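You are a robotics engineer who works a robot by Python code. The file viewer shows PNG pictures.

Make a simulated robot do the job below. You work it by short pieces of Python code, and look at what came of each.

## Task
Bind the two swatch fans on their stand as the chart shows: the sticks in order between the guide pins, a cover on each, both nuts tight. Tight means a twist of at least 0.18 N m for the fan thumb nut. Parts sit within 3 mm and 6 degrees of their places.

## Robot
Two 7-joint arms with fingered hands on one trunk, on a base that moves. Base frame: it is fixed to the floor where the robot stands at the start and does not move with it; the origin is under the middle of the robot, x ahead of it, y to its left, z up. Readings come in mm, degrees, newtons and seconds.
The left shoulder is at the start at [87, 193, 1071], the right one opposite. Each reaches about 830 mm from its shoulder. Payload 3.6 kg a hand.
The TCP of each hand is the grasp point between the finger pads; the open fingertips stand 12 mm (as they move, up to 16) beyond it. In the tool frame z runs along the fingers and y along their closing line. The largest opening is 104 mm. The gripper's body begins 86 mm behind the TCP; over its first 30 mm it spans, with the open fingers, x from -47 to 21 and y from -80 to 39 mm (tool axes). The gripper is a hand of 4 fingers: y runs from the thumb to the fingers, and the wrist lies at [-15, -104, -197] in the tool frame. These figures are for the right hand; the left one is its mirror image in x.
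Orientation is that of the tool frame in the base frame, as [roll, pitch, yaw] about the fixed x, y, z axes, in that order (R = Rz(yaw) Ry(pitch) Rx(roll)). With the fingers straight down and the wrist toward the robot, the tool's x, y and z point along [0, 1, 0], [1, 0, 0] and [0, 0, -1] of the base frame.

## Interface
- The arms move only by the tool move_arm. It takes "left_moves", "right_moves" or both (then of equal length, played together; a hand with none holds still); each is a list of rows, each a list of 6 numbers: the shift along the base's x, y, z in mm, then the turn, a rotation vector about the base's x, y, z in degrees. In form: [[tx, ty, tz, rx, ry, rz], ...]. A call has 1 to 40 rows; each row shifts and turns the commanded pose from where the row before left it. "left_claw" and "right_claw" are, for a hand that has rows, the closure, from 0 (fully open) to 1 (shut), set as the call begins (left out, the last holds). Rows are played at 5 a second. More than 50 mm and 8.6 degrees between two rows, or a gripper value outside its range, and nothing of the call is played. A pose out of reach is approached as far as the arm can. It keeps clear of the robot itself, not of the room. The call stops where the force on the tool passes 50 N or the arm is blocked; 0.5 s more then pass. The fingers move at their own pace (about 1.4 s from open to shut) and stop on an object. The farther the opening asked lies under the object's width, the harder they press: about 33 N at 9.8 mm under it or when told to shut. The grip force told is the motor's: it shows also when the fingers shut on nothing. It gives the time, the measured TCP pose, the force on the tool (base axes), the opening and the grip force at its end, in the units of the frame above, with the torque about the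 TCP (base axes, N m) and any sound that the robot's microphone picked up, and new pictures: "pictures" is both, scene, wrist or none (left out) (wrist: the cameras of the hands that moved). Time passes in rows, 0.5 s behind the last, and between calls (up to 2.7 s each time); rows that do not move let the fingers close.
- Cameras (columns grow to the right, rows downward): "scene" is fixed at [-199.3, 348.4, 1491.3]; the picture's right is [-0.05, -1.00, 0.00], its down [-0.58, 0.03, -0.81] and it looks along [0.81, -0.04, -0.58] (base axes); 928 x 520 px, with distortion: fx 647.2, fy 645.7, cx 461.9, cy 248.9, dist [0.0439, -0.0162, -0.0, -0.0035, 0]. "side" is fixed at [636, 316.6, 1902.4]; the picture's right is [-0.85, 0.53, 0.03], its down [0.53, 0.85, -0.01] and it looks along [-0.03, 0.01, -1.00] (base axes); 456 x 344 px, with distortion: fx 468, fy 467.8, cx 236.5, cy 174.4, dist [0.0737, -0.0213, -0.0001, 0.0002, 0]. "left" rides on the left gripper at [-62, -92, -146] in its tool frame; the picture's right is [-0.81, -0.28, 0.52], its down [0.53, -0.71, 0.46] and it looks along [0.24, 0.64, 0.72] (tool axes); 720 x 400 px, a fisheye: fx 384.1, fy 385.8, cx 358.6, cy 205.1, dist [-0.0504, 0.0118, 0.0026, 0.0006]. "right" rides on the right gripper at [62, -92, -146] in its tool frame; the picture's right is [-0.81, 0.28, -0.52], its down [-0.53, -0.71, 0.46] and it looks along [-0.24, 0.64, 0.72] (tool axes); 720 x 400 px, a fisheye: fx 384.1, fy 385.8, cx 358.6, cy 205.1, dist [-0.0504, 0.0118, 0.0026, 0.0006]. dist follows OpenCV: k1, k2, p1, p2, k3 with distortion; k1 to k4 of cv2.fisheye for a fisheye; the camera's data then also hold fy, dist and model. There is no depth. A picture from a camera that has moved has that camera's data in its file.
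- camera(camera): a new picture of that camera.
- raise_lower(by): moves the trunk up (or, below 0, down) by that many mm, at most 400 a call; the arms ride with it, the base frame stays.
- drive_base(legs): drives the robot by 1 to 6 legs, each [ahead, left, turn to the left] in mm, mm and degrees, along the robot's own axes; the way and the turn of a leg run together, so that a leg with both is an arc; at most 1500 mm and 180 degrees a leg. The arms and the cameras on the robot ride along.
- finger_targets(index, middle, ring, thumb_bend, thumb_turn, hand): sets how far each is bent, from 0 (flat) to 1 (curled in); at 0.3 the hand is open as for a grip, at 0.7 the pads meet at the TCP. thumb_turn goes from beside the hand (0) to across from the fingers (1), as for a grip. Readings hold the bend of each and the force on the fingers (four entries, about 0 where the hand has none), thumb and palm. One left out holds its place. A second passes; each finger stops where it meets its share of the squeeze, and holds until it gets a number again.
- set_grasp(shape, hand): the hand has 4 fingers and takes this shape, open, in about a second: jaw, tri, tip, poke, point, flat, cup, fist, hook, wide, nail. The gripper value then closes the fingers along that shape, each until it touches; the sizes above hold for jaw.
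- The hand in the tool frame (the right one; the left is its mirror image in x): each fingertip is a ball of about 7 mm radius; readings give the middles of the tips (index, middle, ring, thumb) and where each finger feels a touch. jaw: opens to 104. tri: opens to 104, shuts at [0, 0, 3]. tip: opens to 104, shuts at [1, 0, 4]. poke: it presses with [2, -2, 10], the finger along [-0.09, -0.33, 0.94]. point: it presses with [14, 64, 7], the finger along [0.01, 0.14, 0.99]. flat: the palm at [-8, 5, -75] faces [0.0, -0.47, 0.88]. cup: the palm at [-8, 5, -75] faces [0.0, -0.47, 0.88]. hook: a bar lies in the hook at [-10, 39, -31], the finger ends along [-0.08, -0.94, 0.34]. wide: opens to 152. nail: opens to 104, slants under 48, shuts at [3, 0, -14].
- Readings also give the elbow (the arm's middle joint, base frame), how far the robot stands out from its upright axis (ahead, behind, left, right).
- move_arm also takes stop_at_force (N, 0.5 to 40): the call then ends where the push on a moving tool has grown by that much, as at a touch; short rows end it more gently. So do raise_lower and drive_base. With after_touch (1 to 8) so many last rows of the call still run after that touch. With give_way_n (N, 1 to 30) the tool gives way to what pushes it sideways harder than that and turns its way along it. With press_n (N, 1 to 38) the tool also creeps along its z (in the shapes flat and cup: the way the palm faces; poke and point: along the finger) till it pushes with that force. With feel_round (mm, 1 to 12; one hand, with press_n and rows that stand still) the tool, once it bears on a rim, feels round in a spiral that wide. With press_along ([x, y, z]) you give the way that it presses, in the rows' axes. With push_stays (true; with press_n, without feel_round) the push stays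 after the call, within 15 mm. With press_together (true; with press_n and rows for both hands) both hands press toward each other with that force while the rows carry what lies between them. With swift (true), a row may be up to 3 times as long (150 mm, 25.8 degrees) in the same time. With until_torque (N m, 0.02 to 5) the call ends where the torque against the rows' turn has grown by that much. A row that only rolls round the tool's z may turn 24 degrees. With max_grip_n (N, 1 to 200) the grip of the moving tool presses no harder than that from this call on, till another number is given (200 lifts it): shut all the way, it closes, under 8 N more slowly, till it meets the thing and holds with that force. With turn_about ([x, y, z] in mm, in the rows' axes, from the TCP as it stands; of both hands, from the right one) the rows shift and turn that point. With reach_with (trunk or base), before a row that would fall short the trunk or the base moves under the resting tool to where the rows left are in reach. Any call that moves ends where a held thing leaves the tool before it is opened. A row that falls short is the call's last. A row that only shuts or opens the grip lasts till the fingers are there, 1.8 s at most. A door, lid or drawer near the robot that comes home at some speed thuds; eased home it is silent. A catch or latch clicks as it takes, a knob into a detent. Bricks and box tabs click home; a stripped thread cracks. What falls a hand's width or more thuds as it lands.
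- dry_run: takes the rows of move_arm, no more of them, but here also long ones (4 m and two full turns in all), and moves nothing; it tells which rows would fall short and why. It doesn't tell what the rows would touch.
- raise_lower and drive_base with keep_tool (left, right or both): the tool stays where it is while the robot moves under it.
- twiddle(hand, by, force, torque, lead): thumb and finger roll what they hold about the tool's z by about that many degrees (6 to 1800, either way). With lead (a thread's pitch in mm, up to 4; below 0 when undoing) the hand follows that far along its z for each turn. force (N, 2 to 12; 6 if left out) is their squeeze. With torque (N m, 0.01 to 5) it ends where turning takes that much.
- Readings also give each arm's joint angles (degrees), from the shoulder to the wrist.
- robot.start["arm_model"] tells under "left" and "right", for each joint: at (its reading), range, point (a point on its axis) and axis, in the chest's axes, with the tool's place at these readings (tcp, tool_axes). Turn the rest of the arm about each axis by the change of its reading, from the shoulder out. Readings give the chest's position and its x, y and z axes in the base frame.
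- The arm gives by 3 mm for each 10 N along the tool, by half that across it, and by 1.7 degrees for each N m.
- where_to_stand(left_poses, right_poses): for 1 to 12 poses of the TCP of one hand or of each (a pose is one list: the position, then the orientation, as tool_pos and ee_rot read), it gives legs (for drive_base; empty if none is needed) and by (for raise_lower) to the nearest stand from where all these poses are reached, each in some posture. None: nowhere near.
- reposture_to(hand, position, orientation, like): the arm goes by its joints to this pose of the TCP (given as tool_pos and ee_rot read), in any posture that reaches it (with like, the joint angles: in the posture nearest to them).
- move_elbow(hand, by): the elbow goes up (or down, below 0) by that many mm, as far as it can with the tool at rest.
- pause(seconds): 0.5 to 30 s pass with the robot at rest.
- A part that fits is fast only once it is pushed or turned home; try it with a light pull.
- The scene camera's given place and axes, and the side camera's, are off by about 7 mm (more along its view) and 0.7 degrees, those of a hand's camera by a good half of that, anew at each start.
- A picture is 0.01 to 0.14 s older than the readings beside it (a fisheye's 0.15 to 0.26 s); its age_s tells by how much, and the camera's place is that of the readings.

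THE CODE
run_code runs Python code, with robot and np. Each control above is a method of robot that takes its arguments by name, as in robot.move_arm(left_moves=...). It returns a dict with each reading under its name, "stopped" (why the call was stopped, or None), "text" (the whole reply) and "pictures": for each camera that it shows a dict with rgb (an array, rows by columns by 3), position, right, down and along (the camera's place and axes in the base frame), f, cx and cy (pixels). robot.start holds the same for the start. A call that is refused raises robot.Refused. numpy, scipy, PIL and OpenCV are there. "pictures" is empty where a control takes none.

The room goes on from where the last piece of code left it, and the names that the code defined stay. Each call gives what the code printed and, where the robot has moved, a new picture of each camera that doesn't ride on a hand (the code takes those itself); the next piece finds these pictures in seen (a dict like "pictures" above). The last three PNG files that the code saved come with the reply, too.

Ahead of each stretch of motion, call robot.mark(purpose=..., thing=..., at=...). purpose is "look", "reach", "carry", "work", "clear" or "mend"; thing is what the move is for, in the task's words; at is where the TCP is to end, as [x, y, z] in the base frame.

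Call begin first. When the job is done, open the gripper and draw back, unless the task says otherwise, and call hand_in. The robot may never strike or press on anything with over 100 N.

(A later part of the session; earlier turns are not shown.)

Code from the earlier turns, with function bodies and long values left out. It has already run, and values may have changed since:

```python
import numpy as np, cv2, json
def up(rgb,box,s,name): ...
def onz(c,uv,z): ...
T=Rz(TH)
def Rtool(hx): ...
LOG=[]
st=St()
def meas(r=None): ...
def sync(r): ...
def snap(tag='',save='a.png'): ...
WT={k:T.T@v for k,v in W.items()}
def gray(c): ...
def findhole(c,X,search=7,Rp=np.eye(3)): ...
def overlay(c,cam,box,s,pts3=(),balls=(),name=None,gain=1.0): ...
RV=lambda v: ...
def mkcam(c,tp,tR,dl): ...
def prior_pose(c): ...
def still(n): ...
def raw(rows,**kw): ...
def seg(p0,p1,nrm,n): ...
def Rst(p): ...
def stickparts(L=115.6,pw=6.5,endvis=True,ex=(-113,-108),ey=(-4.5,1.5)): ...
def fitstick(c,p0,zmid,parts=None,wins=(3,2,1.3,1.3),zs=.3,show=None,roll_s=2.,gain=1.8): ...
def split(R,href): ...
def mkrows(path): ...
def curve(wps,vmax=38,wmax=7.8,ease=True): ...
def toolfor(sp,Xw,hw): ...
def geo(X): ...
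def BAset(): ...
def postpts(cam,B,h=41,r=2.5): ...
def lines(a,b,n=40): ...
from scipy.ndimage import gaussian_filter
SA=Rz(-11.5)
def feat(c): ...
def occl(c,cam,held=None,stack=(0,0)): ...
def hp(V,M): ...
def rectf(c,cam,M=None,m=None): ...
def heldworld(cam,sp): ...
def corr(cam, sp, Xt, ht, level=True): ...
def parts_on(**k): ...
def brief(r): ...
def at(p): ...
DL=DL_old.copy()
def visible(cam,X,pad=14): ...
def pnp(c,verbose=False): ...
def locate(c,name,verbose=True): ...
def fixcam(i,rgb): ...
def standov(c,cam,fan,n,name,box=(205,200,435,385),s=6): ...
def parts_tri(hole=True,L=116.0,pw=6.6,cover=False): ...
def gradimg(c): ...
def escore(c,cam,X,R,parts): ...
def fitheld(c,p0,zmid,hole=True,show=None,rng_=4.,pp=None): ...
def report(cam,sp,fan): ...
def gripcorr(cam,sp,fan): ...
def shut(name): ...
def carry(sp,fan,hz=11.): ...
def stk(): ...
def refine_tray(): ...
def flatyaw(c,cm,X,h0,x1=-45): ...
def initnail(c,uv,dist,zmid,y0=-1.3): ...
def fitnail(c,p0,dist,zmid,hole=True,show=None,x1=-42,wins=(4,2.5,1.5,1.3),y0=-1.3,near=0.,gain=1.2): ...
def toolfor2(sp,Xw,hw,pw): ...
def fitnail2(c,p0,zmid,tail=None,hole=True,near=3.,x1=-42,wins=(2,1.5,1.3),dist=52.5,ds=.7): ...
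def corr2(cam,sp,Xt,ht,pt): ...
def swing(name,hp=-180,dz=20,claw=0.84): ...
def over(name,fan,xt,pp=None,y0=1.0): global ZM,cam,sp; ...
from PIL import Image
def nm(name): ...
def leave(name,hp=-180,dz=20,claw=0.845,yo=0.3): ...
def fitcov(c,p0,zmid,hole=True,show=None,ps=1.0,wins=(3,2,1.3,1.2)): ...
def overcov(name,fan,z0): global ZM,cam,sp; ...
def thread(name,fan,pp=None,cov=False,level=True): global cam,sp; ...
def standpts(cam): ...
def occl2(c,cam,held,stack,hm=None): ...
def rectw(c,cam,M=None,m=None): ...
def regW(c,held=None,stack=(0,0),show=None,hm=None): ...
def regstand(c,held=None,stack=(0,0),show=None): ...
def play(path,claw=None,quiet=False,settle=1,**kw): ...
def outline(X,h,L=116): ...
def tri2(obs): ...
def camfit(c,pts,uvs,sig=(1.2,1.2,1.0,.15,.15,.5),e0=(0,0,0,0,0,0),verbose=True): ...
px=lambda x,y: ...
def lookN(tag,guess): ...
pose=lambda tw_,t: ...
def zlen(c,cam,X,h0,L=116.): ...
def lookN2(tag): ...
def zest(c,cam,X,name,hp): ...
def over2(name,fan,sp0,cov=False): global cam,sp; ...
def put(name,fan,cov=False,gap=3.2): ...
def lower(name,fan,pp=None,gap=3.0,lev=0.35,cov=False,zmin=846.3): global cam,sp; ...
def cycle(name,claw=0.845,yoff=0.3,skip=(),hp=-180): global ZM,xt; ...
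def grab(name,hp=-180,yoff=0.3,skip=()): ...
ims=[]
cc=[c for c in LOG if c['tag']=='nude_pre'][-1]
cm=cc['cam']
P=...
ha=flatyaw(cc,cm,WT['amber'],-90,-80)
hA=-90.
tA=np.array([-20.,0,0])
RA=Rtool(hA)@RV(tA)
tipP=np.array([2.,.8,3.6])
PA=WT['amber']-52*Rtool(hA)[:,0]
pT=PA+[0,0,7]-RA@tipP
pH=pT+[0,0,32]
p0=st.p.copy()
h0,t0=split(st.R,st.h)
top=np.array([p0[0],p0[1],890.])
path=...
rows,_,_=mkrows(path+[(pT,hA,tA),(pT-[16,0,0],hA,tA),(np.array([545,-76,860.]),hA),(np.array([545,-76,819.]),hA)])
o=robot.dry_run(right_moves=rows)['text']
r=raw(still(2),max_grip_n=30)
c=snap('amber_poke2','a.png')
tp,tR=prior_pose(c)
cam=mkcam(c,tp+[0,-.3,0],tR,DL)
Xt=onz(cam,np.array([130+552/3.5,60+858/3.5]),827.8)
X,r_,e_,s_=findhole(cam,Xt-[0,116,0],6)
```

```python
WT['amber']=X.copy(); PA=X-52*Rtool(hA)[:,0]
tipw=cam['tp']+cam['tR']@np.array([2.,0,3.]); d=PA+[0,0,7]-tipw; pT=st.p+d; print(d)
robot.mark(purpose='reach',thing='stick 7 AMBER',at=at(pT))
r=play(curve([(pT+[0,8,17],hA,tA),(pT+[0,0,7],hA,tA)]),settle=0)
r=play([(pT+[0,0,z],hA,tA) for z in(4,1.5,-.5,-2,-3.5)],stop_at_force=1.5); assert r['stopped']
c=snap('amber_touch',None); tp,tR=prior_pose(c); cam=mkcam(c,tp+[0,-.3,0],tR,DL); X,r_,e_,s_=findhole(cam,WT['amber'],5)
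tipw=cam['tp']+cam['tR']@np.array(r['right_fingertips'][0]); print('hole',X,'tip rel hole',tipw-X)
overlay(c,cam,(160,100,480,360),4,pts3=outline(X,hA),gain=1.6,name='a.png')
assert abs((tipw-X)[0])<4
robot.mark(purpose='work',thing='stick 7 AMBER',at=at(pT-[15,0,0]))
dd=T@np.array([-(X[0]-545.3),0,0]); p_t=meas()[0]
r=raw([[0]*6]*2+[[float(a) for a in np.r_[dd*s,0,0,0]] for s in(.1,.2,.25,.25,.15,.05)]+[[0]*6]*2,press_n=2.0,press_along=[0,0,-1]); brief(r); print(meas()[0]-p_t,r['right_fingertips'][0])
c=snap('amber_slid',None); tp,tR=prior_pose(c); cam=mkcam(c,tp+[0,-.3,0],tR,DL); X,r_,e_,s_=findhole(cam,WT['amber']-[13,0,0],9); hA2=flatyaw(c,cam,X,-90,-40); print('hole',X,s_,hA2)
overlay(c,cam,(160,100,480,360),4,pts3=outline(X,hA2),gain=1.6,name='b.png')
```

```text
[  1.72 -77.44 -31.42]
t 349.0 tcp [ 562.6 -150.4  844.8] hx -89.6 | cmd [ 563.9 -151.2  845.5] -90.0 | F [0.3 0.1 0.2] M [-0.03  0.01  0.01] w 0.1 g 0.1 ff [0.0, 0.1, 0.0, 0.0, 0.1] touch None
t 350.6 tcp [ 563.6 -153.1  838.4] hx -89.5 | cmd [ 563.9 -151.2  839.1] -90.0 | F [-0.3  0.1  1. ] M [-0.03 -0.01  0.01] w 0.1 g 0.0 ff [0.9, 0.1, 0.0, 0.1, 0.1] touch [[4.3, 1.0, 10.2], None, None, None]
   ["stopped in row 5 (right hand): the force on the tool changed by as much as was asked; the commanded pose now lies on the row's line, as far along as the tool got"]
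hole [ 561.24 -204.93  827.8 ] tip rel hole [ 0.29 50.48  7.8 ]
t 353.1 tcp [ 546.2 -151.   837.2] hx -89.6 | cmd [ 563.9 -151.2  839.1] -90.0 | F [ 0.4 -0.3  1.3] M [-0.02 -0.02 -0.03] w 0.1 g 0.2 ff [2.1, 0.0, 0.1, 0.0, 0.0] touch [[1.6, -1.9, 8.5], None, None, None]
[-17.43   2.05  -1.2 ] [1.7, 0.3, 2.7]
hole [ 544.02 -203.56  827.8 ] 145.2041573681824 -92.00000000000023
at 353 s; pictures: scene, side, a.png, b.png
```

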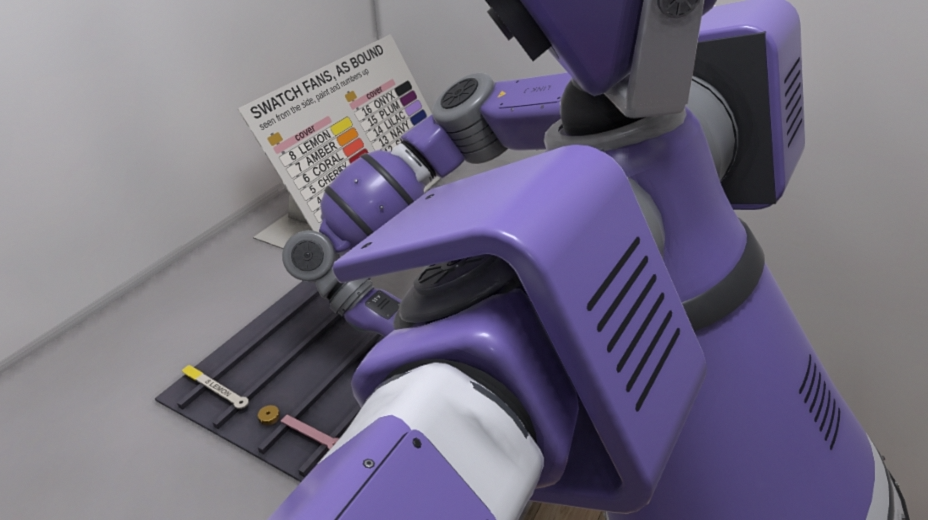

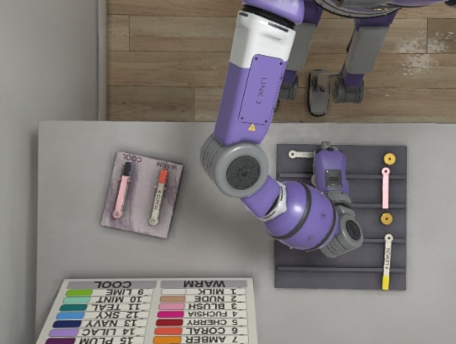

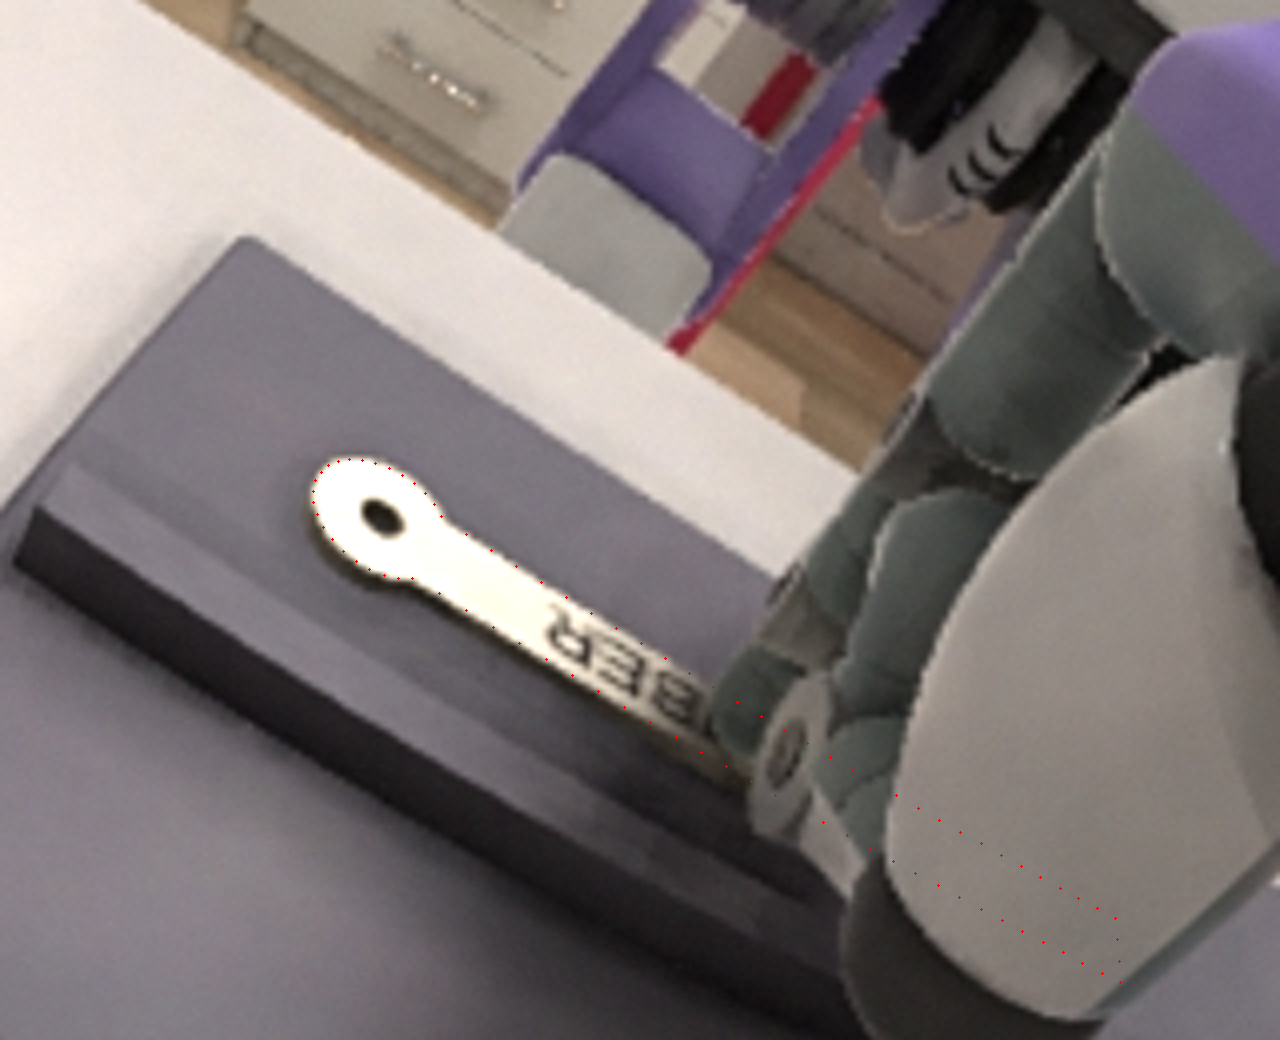

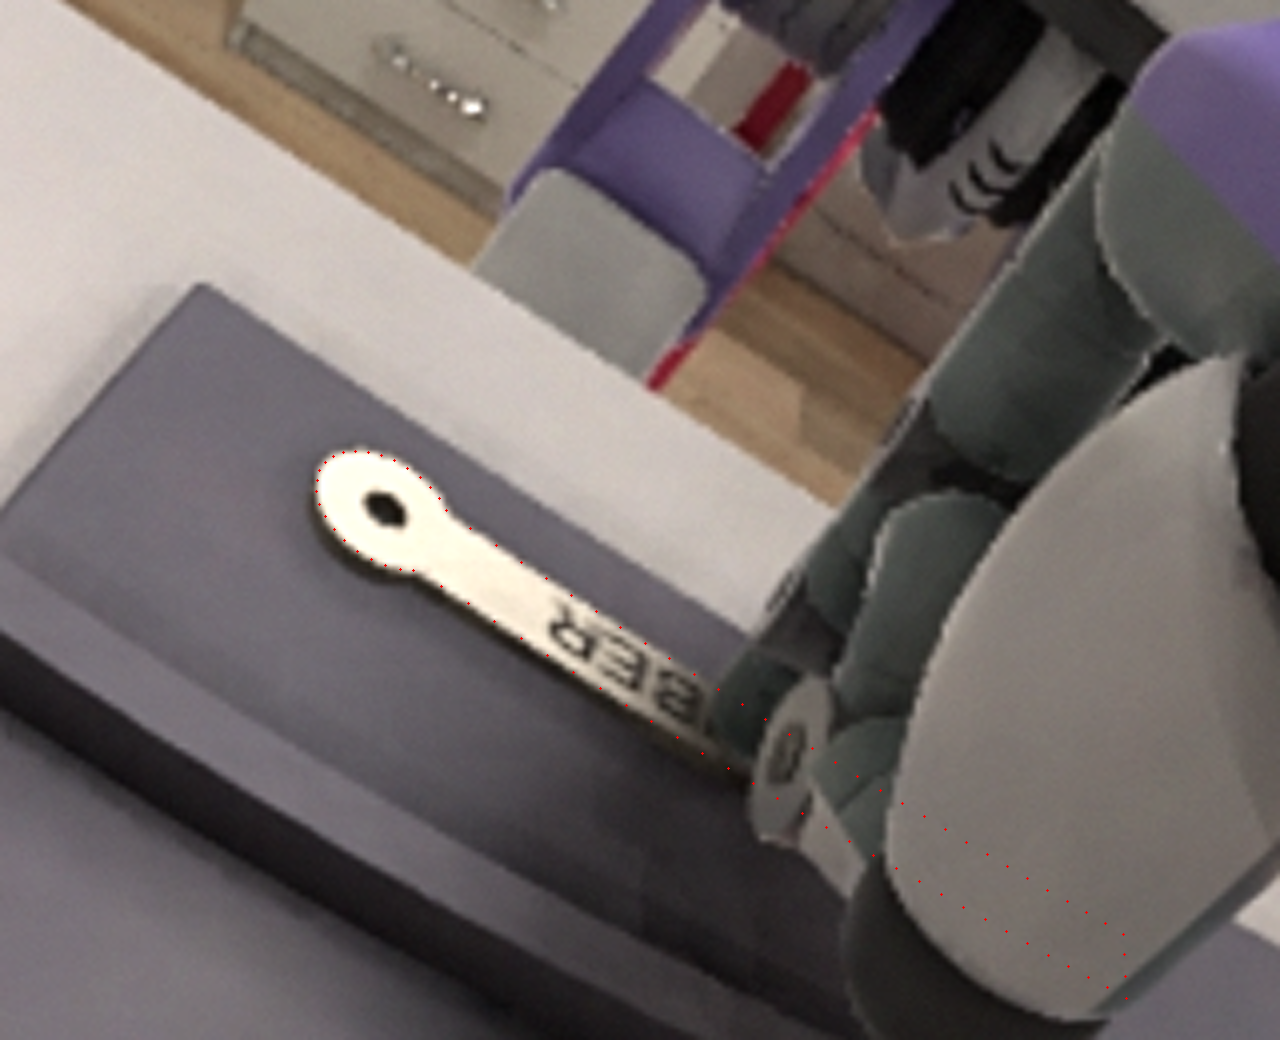

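```python
XA=X.copy(); sync(st.r); h_,t_=split(st.R,st.h); hG=-91.7; NXA=50.
pg=XA-Rtool(hG)@np.array([NXA,-.5,0]); pg[2]=856
robot.mark(purpose='reach',thing='stick 7 AMBER',at=at([pg[0],pg[1],819.5]))
r=play([(st.p+[0,0,2],h_,t_)]+curve([(st.p+[0,0,9],h_,t_*.8),(pg,hG,np.zeros(3))]),settle=0)
st.r=robot.set_grasp(shape='nail',hand='right')
r=play([(pg,hG)]*4+[(pg-[0,0,z],hG) for z in(3,10,17,21,22)],claw=0.79,max_grip_n=30); print(r['right_fingertips'])
c=snap('amber_pre',None); tp,tR=prior_pose(c); cam=mkcam(c,tp+[0,-.3,0],tR,DL); X,r_,e_,s_=findhole(cam,XA,5); hA2=flatyaw(c,cam,X,-91,-40); xt=cam['tR'].T@(X-cam['tp']); print('hole',X,s_,hA2,xt)
overlay(c,cam,(160,100,520,400),4,pts3=outline(X,hA2),gain=1.6,name='a.png')
up(LOG[54]['rgb'],(160,100,520,400),3,'b.png')
```

```text
t 354.6 tcp [ 545.3 -155.5  855.6] hx -92.0 | cmd [ 545.  -153.6  856. ] -91.7 | F [ 1.  -0.8  0.6] M [ 0.03  0.02 -0.02] w 0.1 g 0.3 ff [0.0, 0.0, 0.1, 0.0, 0.0] touch None
t 359.5 tcp [ 544.5 -154.3  833.6] hx -91.9 | cmd [ 545.  -153.6  834. ] -91.7 | F [-0.  -0.4  0.1] M [-0.04 -0.03 -0.02] w 22.7 g 0.0 ff [0.0, 0.1, 0.0, 0.0, 0.1] touch None
[[3.2, 18.0, -14.1], [-8.6, -3.7, -46.9], [-24.3, -7.1, -55.3], [1.8, -18.3, -15.0]]
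hole [ 540.03 -203.18  827.8 ] 124.46188034375834 -92.00000000000028 [49.15  3.42  6.15]
at 360 s; pictures: scene, side, a.png, b.png
```

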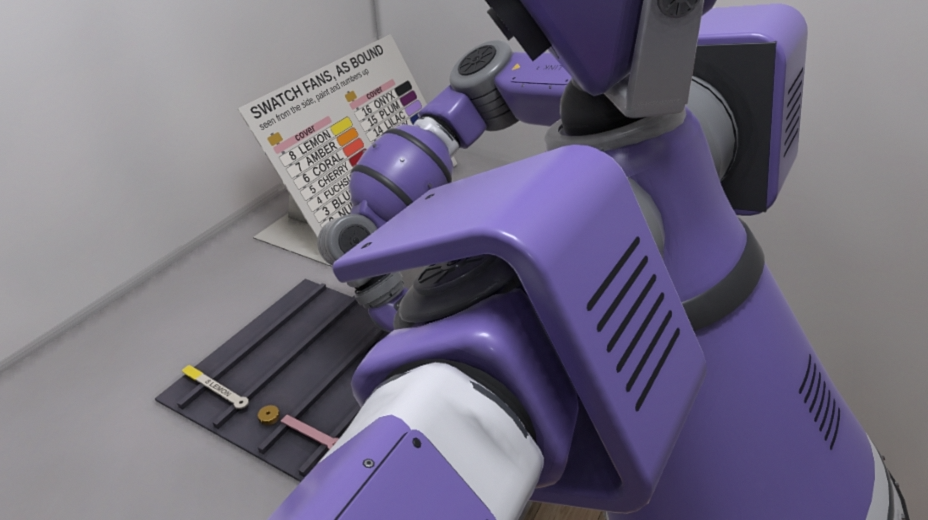

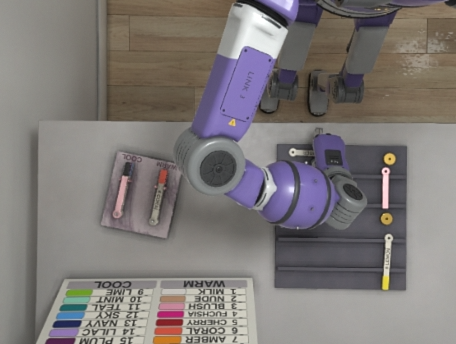

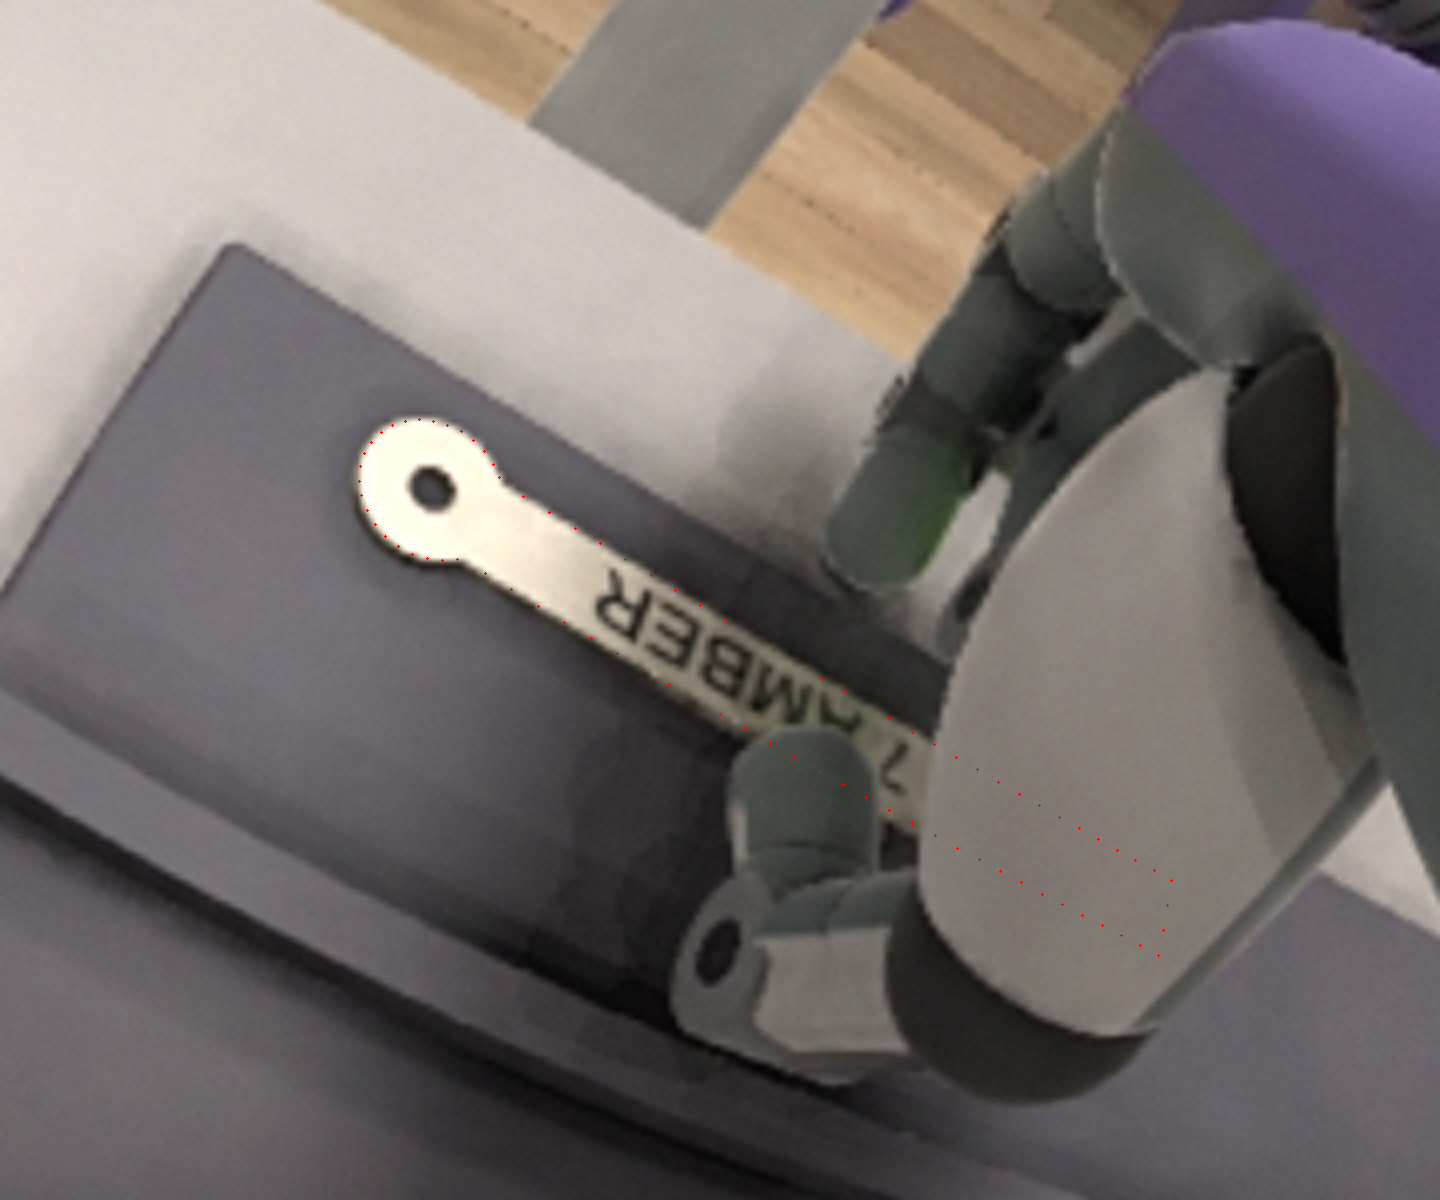

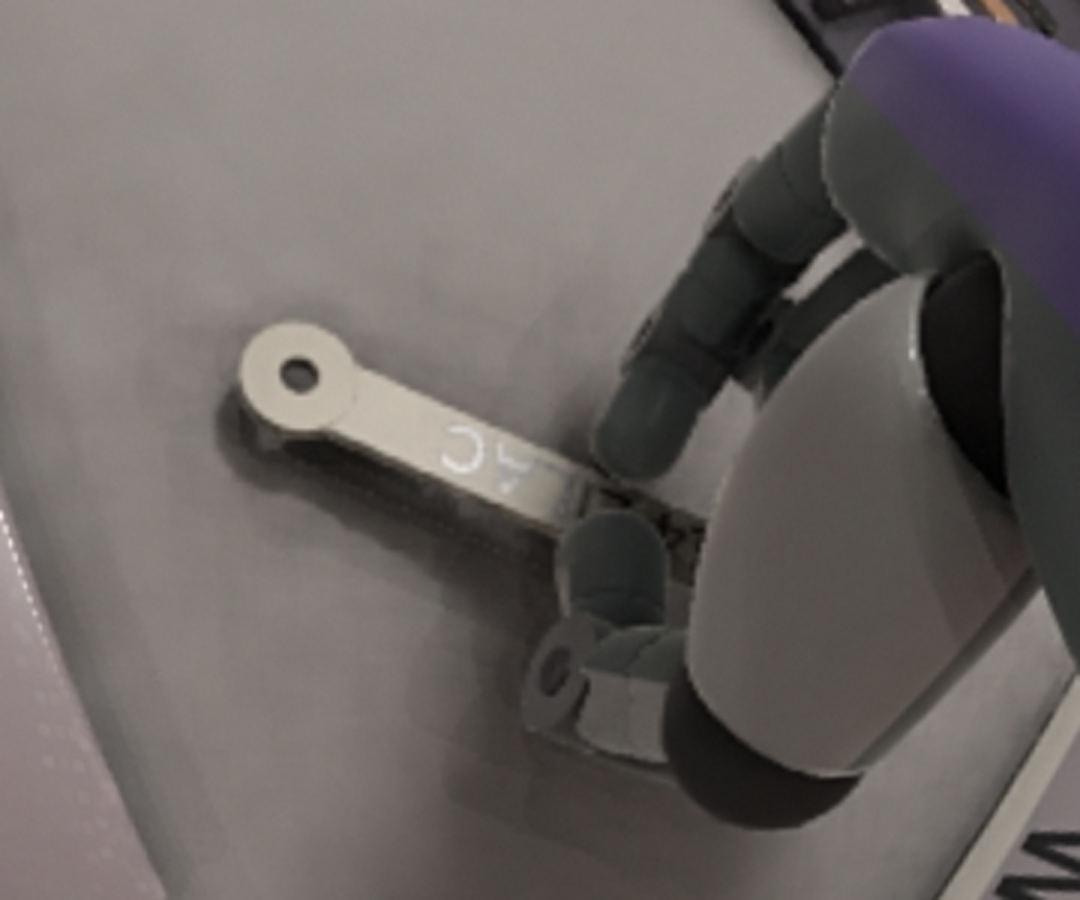

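```python
for uv in((300,280),(700,517),(880,628)): print('tray edge in tool',cam['tR'].T@(onz(cam,np.array([160+uv[0]/4,100+uv[1]/4]),824.8)-cam['tp']))
p=st.p+cam['tR']@np.array([xt[0]-50.3,xt[1]-2.6,0]); 
r=play([(p-[0,0,z],hG) for z in(4,8,10.5,11.5)],settle=0)
r=raw(still(7),press_n=3); brief(r); print(r['right_fingertips'])
c=snap('amber_press',None); tp,tR=prior_pose(c); cam=mkcam(c,tp+[0,-.3,0],tR,DL); X,r_,e_,s_=findhole(cam,X,4); hA2=flatyaw(c,cam,X,-91,-40); xt=cam['tR'].T@(X-cam['tp']); print('hole',X,s_,hA2,xt)
overlay(c,cam,(160,100,520,400),4,pts3=outline(X,hA2),gain=1.6,name='a.png')
```

```text
tray edge in tool [75.94 20.37  9.19]
tray edge in tool [16.72 22.92  9.09]
tray edge in tool [-12.33  23.04   9.05]
t 360.6 tcp [ 544.3 -153.1  823.4] hx -92.0 | cmd [ 544.2 -152.4  822.5] -91.7 | F [-1.8  1.   3.8] M [-0.02 -0.17 -0.06] w 22.6 g 0.0 ff [0.0, 0.0, 0.0, 0.1, 3.7] touch [None, None, None, [-0.3, -45.4, -12.4]]
t 362.1 tcp [ 543.9 -153.2  823.2] hx -91.8 | cmd [ 544.2 -152.4  822.5] -91.7 | F [-1.3  0.7  2.5] M [-0.02 -0.19  0.02] w 22.0 g 0.1 ff [0.0, 0.0, 0.0, 0.1, 3.5] touch [None, None, None, [0.8, -46.1, -12.9]]
[[3.2, 18.0, -14.1], [-8.6, -3.7, -46.9], [-24.3, -7.1, -55.3], [1.8, -18.3, -15.0]]
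hole [ 540.49 -204.28  827.8 ] 148.84040897829735 -91.90000000000029 [51.26  2.39 -4.66]
at 362 s; pictures: scene, side, a.png
```

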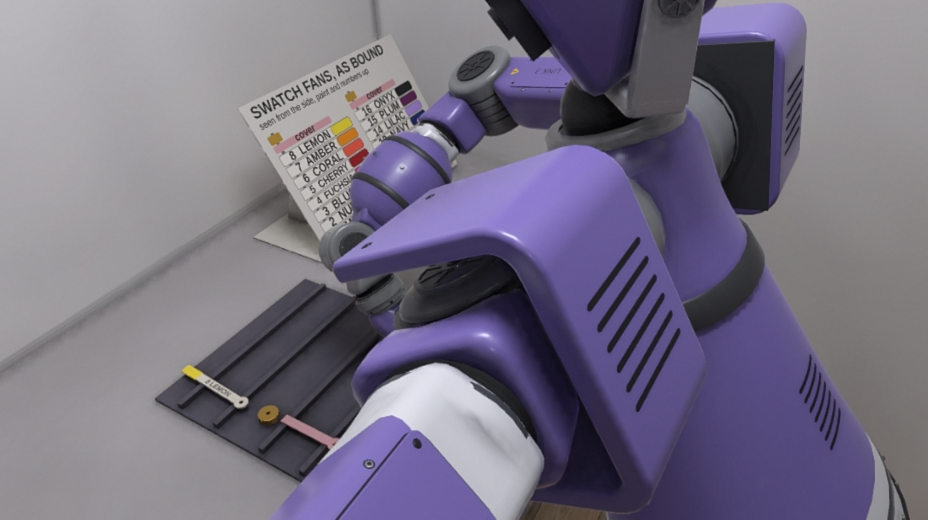

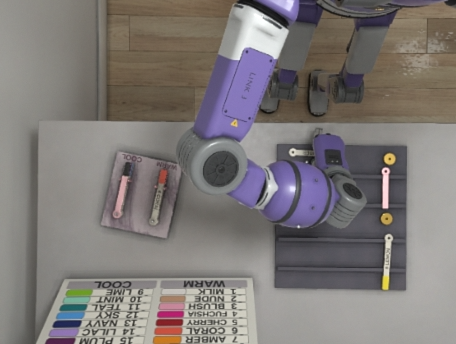

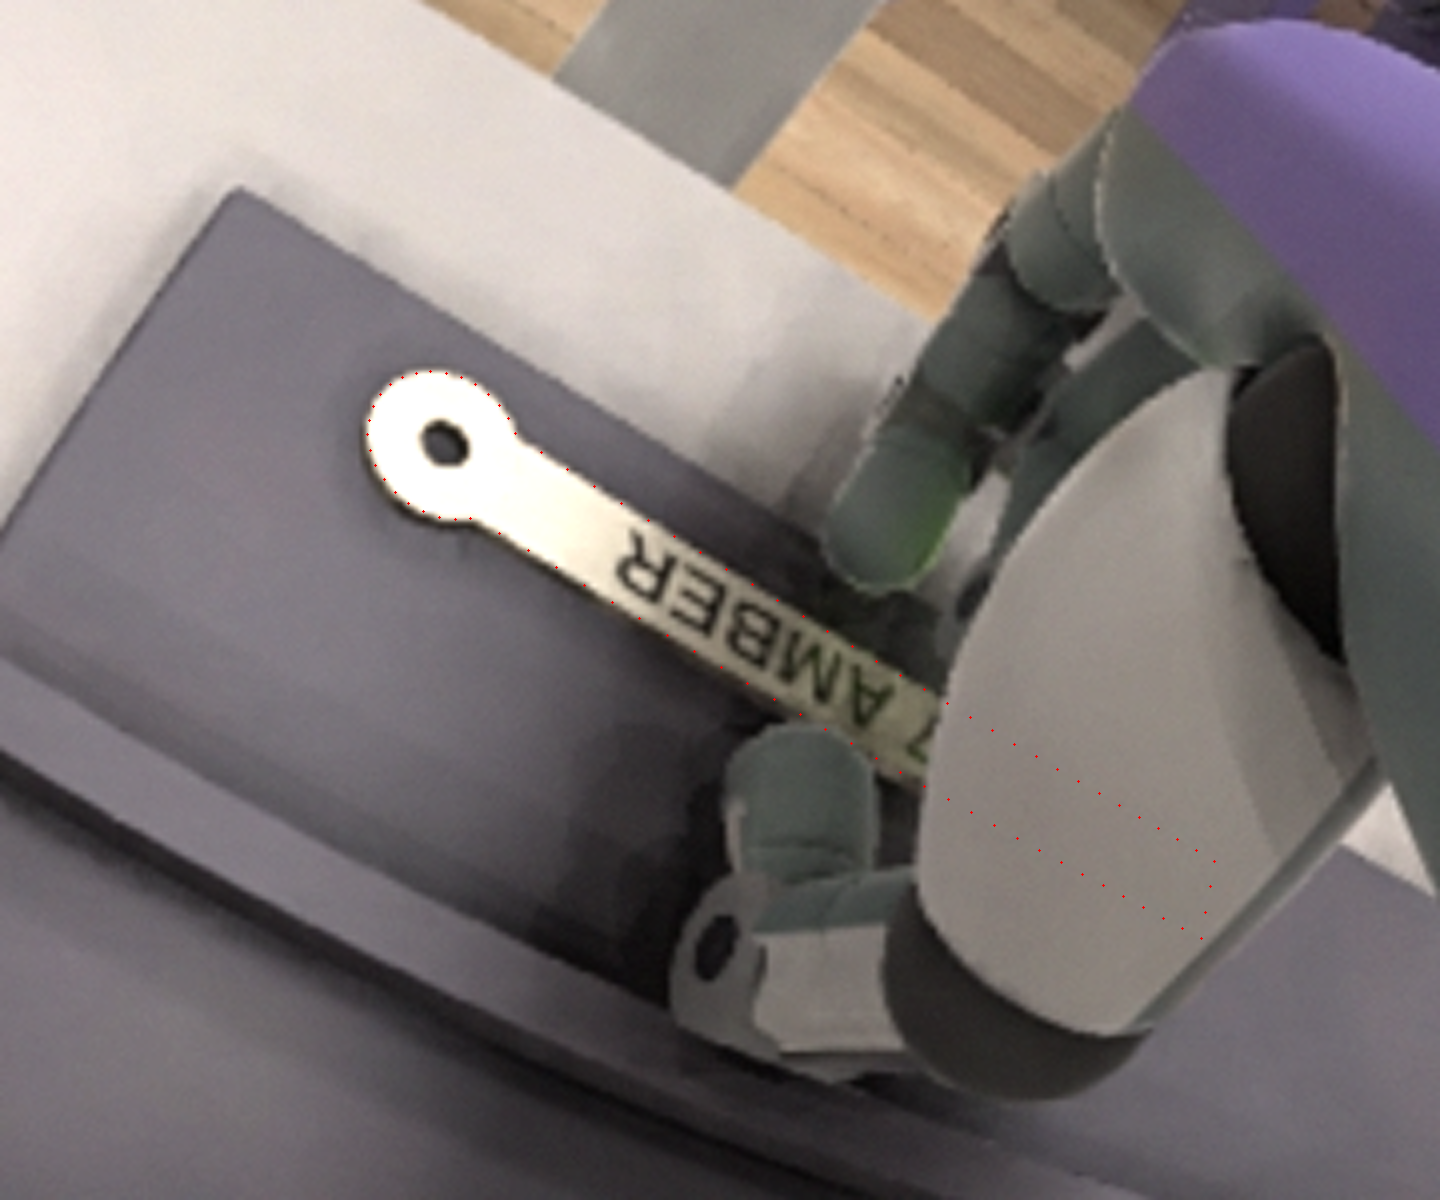

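```python
dd=T@np.array([-2.9,0,0])
r=raw([[float(a) for a in np.r_[dd*.5,0,0,0]]]*2+still(8),press_n=3,right_claw=0.83); brief(r); print(r['right_fingertips'])
c=snap('amber_press2',None); tp,tR=prior_pose(c); cam=mkcam(c,tp+[0,-.3,0],tR,DL); X,r_,e_,s_=findhole(cam,X,4); hA2=flatyaw(c,cam,X,-91,-40); xt=cam['tR'].T@(X-cam['tp']); print('hole',X,s_,hA2,xt)
overlay(c,cam,(160,100,520,400),4,pts3=outline(X,hA2),gain=1.6,name='a.png')
```

```text
t 364.6 tcp [ 541.8 -152.9  818.7] hx -91.9 | cmd [ 544.2 -152.4  822.5] -91.7 | F [-1.1 -0.9  4.6] M [-0.01  0.03  0.  ] w 17.7 g 0.0 ff [5.1, 0.0, 0.1, 0.0, 0.1] touch [[5.6, 13.4, -7.7], None, None, None]
[[3.3, 15.4, -13.3], [-8.6, -3.7, -46.9], [-24.3, -7.1, -55.3], [2.8, -17.6, -15.2]]
hole [ 541.23 -203.72  827.8 ] 131.20246614540997 -91.90000000000029 [50.89 -0.75 -9.13]
at 365 s; pictures: scene, side, a.png
```

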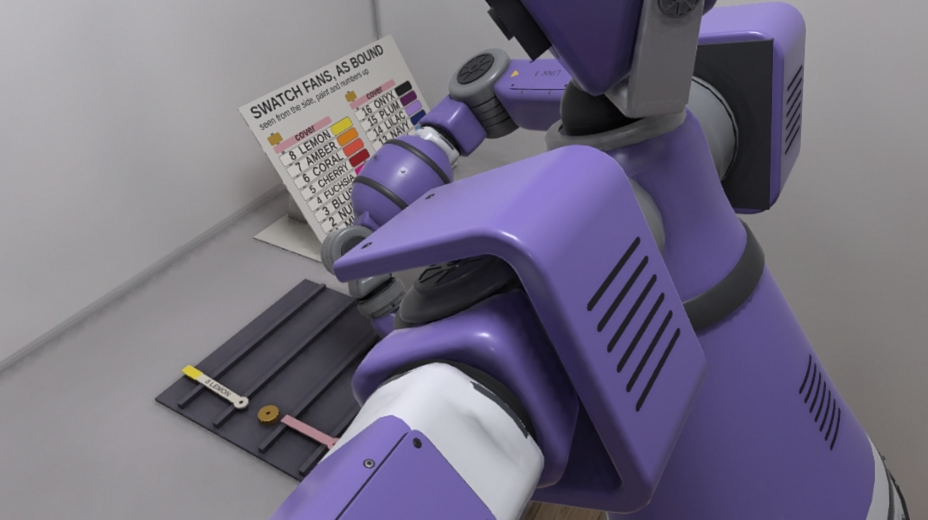

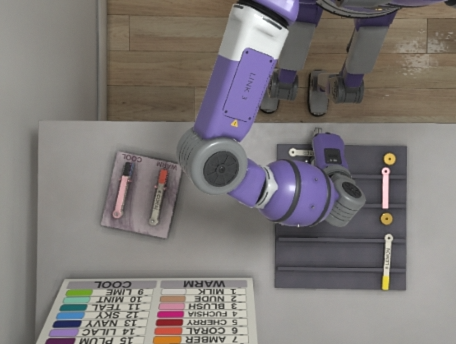

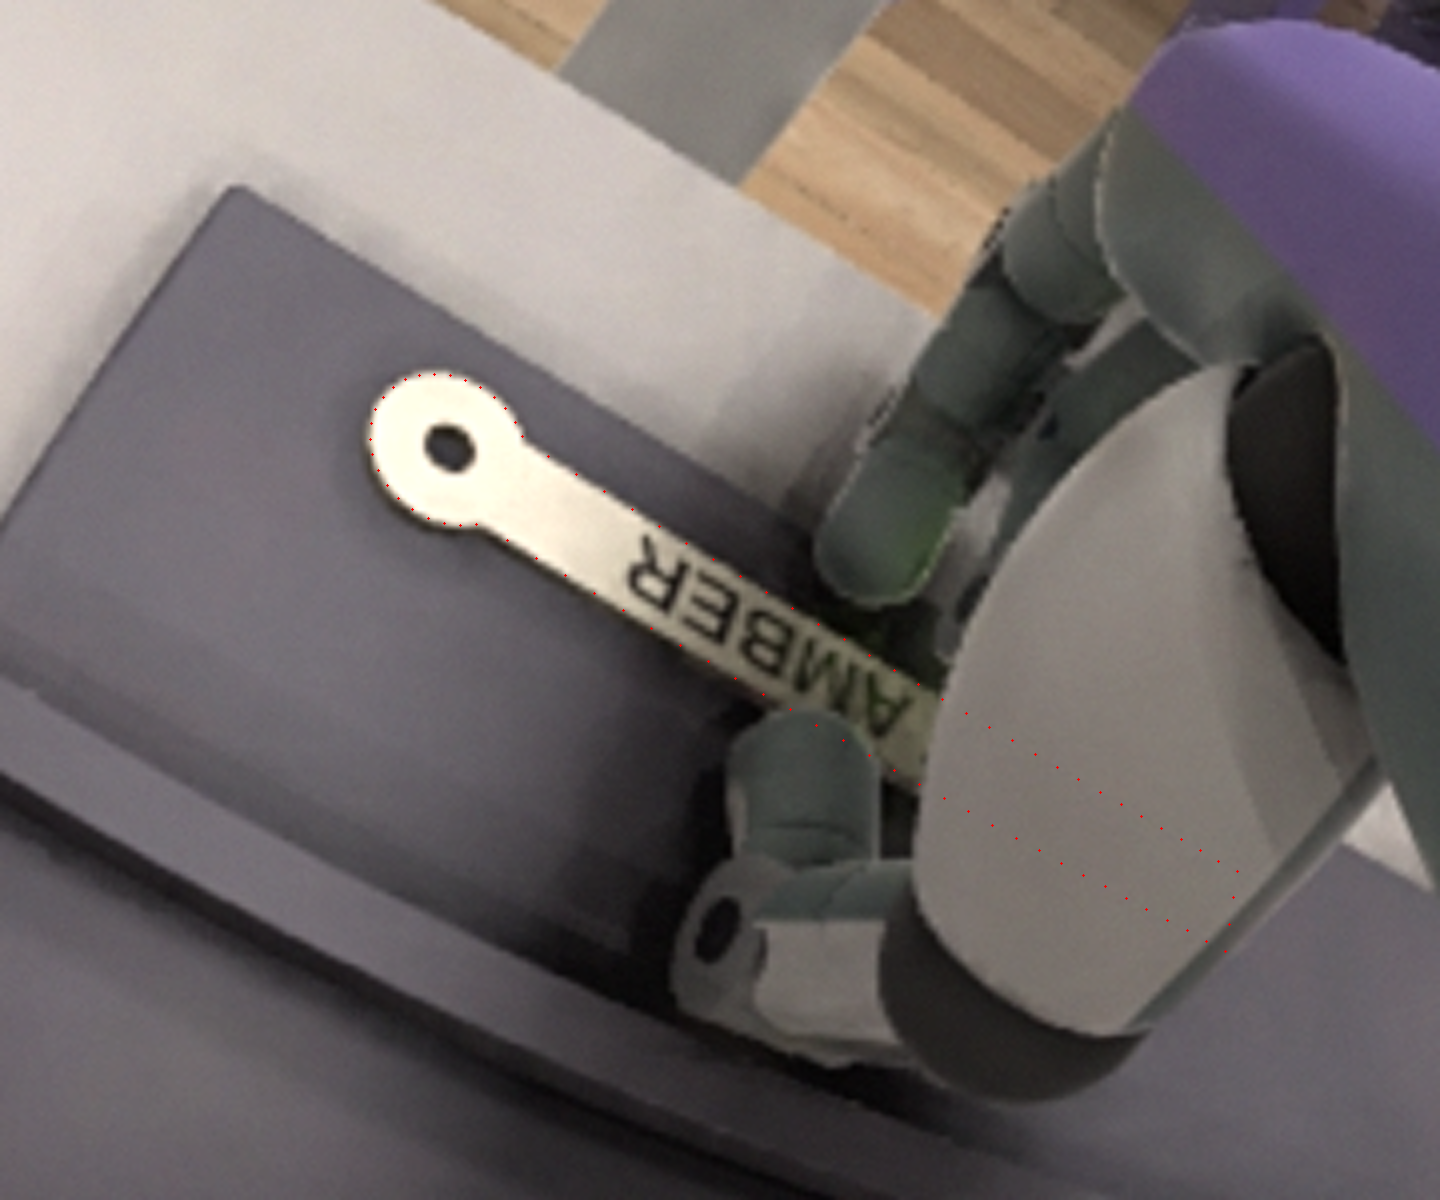

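```python
rv=T@(Rtool(hG)@np.array([-1.,0,0])); dd=T@np.array([-.3,0,0]); ab=T@(Rtool(hG)@np.array([3.,13,-7.5]))
r=raw([[float(a) for a in np.r_[dd,rv]]]*2+still(4),press_n=3,max_grip_n=5,turn_about=[float(a) for a in ab]); brief(r); print(r['right_fingertips'])
```

```text
t 366.0 tcp [ 541.9 -153.1  819. ] hx -91.8 | cmd [ 544.2 -152.4  822.5] -91.7 | F [ 0.8 -0.2  3.6] M [-0.01  0.    0.01] w 17.5 g 0.0 ff [2.6, 0.0, 0.1, 0.0, 0.3] touch [[5.6, 12.2, -6.2], None, None, None]
[[2.6, 15.5, -13.6], [-8.6, -3.7, -46.9], [-24.3, -7.1, -55.3], [2.1, -16.2, -15.0]]
at 366 s; pictures: scene, side
```

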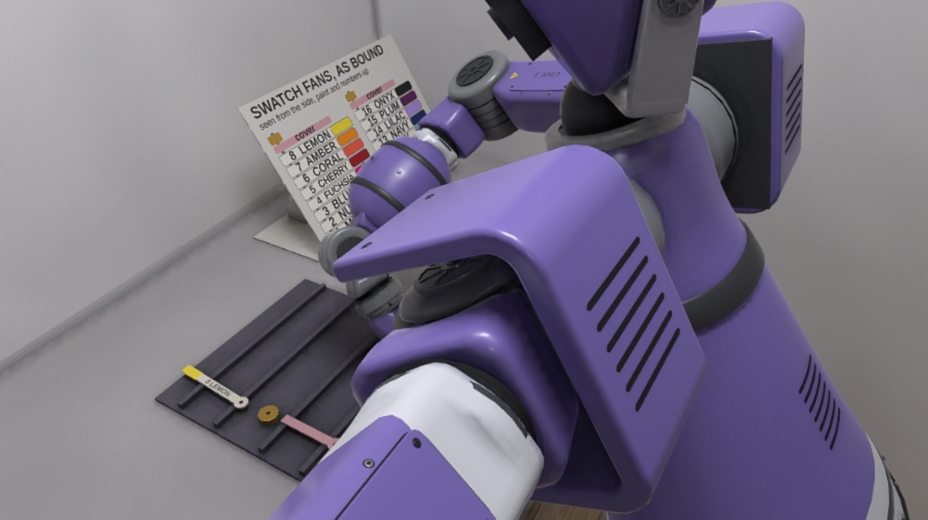

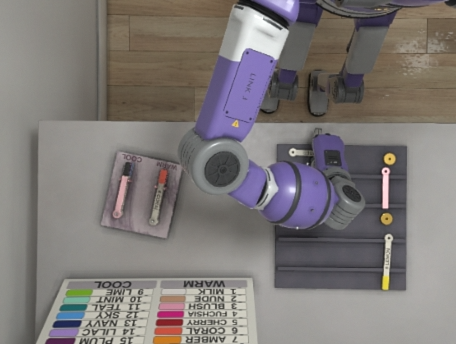

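```python
r=raw([[float(a) for a in np.r_[0,0,0,rv*.6]]]+still(4),press_n=3,right_claw=1.0,max_grip_n=5); brief(r); print(r['right_fingertips'])
c=snap('amber_shut',None); tp,tR=prior_pose(c); cam=mkcam(c,tp+[0,-.3,0],tR,DL); X,r_,e_,s_=findhole(cam,X,5); hA2=flatyaw(c,cam,X,-91,-40); xt=cam['tR'].T@(X-cam['tp']); print('hole',X,s_,hA2,xt)
overlay(c,cam,(160,100,520,400),4,pts3=outline(X,hA2),gain=1.6,name='a.png')
```

```text
t 367.5 tcp [ 541.9 -153.   818.9] hx -91.8 | cmd [ 544.2 -152.4  822.5] -91.7 | F [ 0.6 -0.1  3.5] M [-0.02  0.02  0.01] w 7.7 g 4.9 ff [5.3, 0.0, 0.0, 0.0, 5.0] touch [[0.2, 4.9, -7.7], None, None, [0.6, -7.3, -9.3]]
[[2.6, 10.1, -14.4], [-8.4, -3.5, -54.1], [-24.5, -7.4, -61.8], [2.0, -12.9, -15.2]]
hole [ 542.57 -203.98  827.8 ] 137.21016940586088 -90.80000000000035 [50.96 -1.92 -8.7 ]
at 368 s; pictures: scene, side, a.png
```

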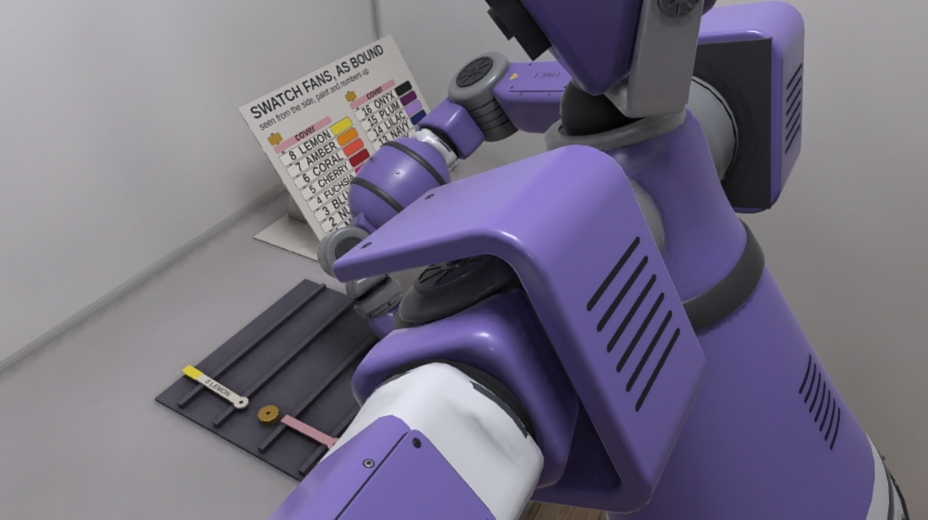

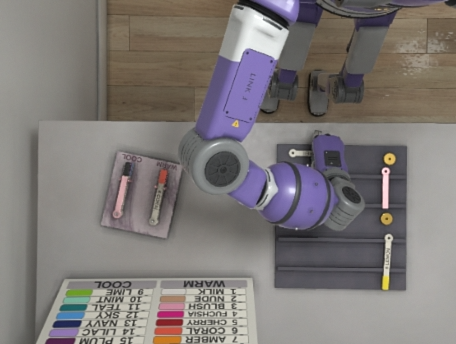

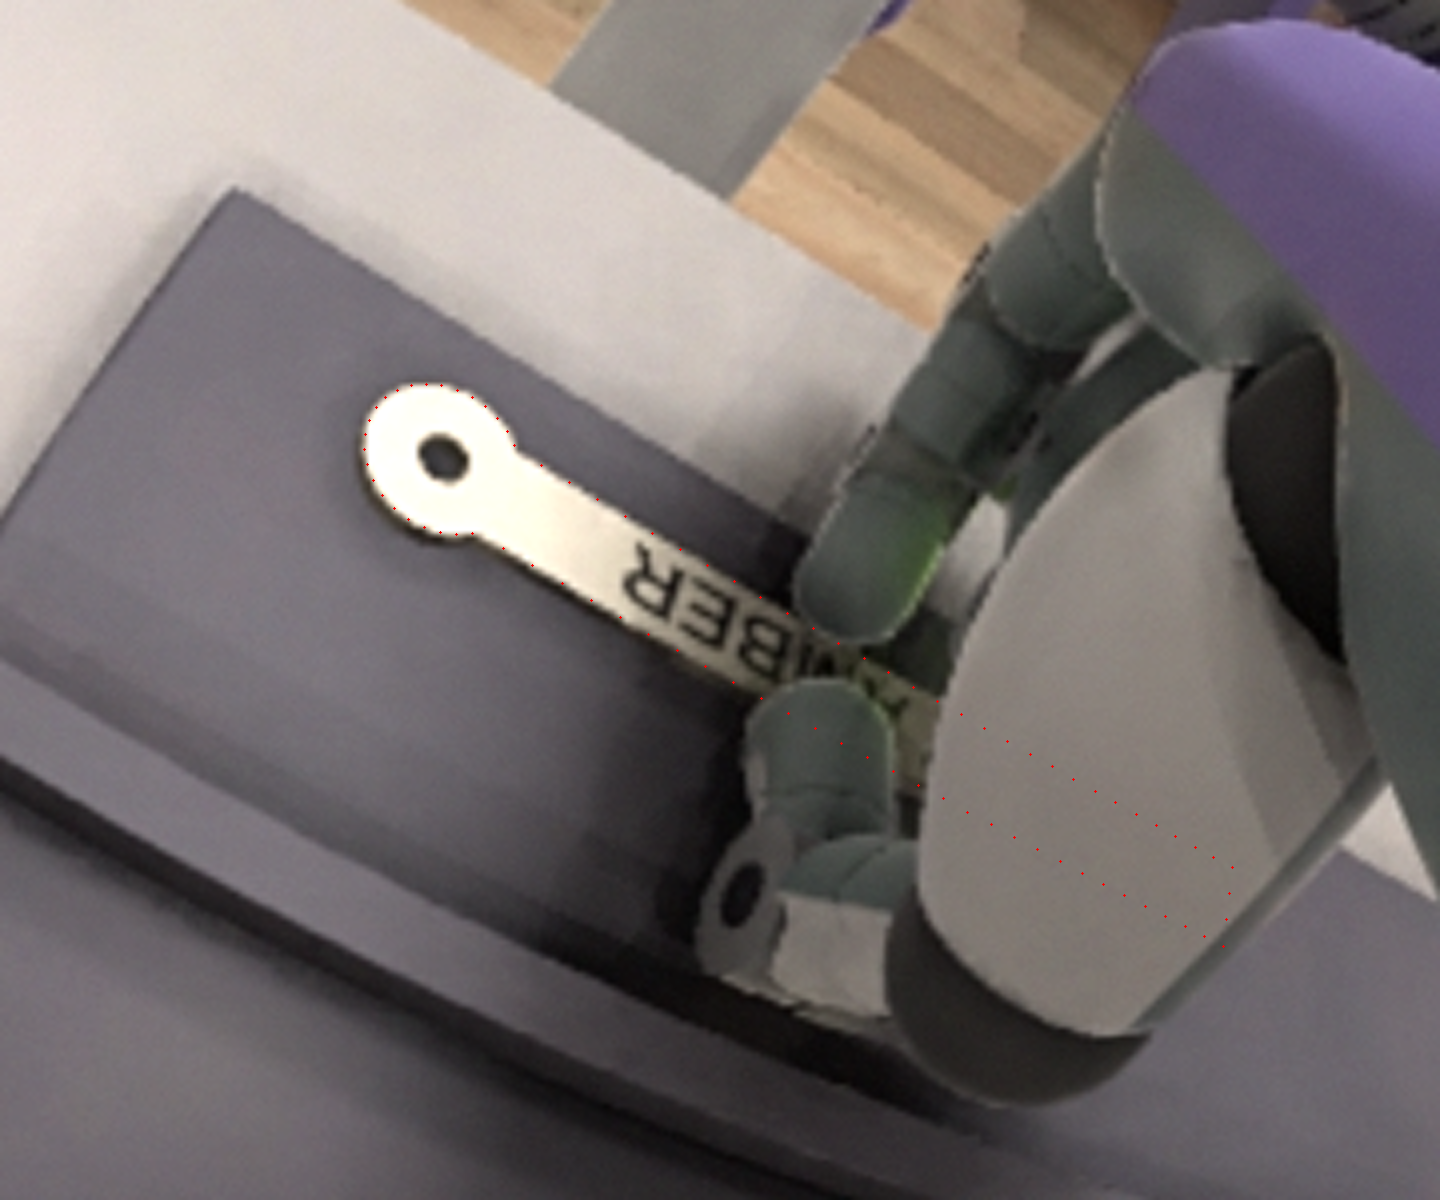

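```python
sync(st.r); hN_,tN_=split(st.R,st.h); print(hN_,tN_)
robot.mark(purpose='carry',thing='stick 7 AMBER',at=at(WT['postWb']-SA[:,0]*51+[0,0,14]))
p0=st.p.copy(); r=play([(p0+[0,0,z],hN_,tN_) for z in(4,11,18,22)]); assert not r['stopped']
c=snap('amber_lift',None); ct=mkcam(c,np.zeros(3),np.eye(3),DL)
DA=50.9; ZA=-7.0
from scipy.ndimage import uniform_filter
def holepx(c,box):
    g=gaussian_filter(gray(c).astype(float),1.); b=uniform_filter(g,17)-g; x0,y0,x1,y1=box; s=b[y0:y1,x0:x1]; j=np.unravel_index(s.argmax(),s.shape); return np.array([x0+j[1],y0+j[0]],float)
uv=holepx(c,(245,195,295,250)); print(uv)
sp=initnail(c,uv,DA,ZA); print(sp); sp,rms,mid=fitnail(c,sp,DA,ZA,show='a.png',near=0.); print(sp,rms,mid)
up(c['rgb'],(160,100,520,400),3,'b.png')
```

```text
-91.80332221257505 [-2.3  0.1 -0. ]
t 368.8 tcp [ 541.  -151.9  839.3] hx -91.8 | cmd [ 541.9 -153.   840.9] -91.8 | F [ 0.8  0.  -0.3] M [-0.   -0.01  0.  ] w 6.5 g 4.2 ff [4.7, 0.0, 0.1, 0.0, 5.0] touch [[0.1, 4.0, -7.7], None, None, [-1.3, -8.9, -8.0]]
[268. 213.]
[50.82  0.66 -4.43 -4.58  2.21  0.  ]
[51.22 -1.08 -5.05 -3.83  0.7   2.66] 0.2561420817300193 [ 0.34 -1.61 -6.98]
at 369 s; pictures: scene, side, a.png, b.png
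```

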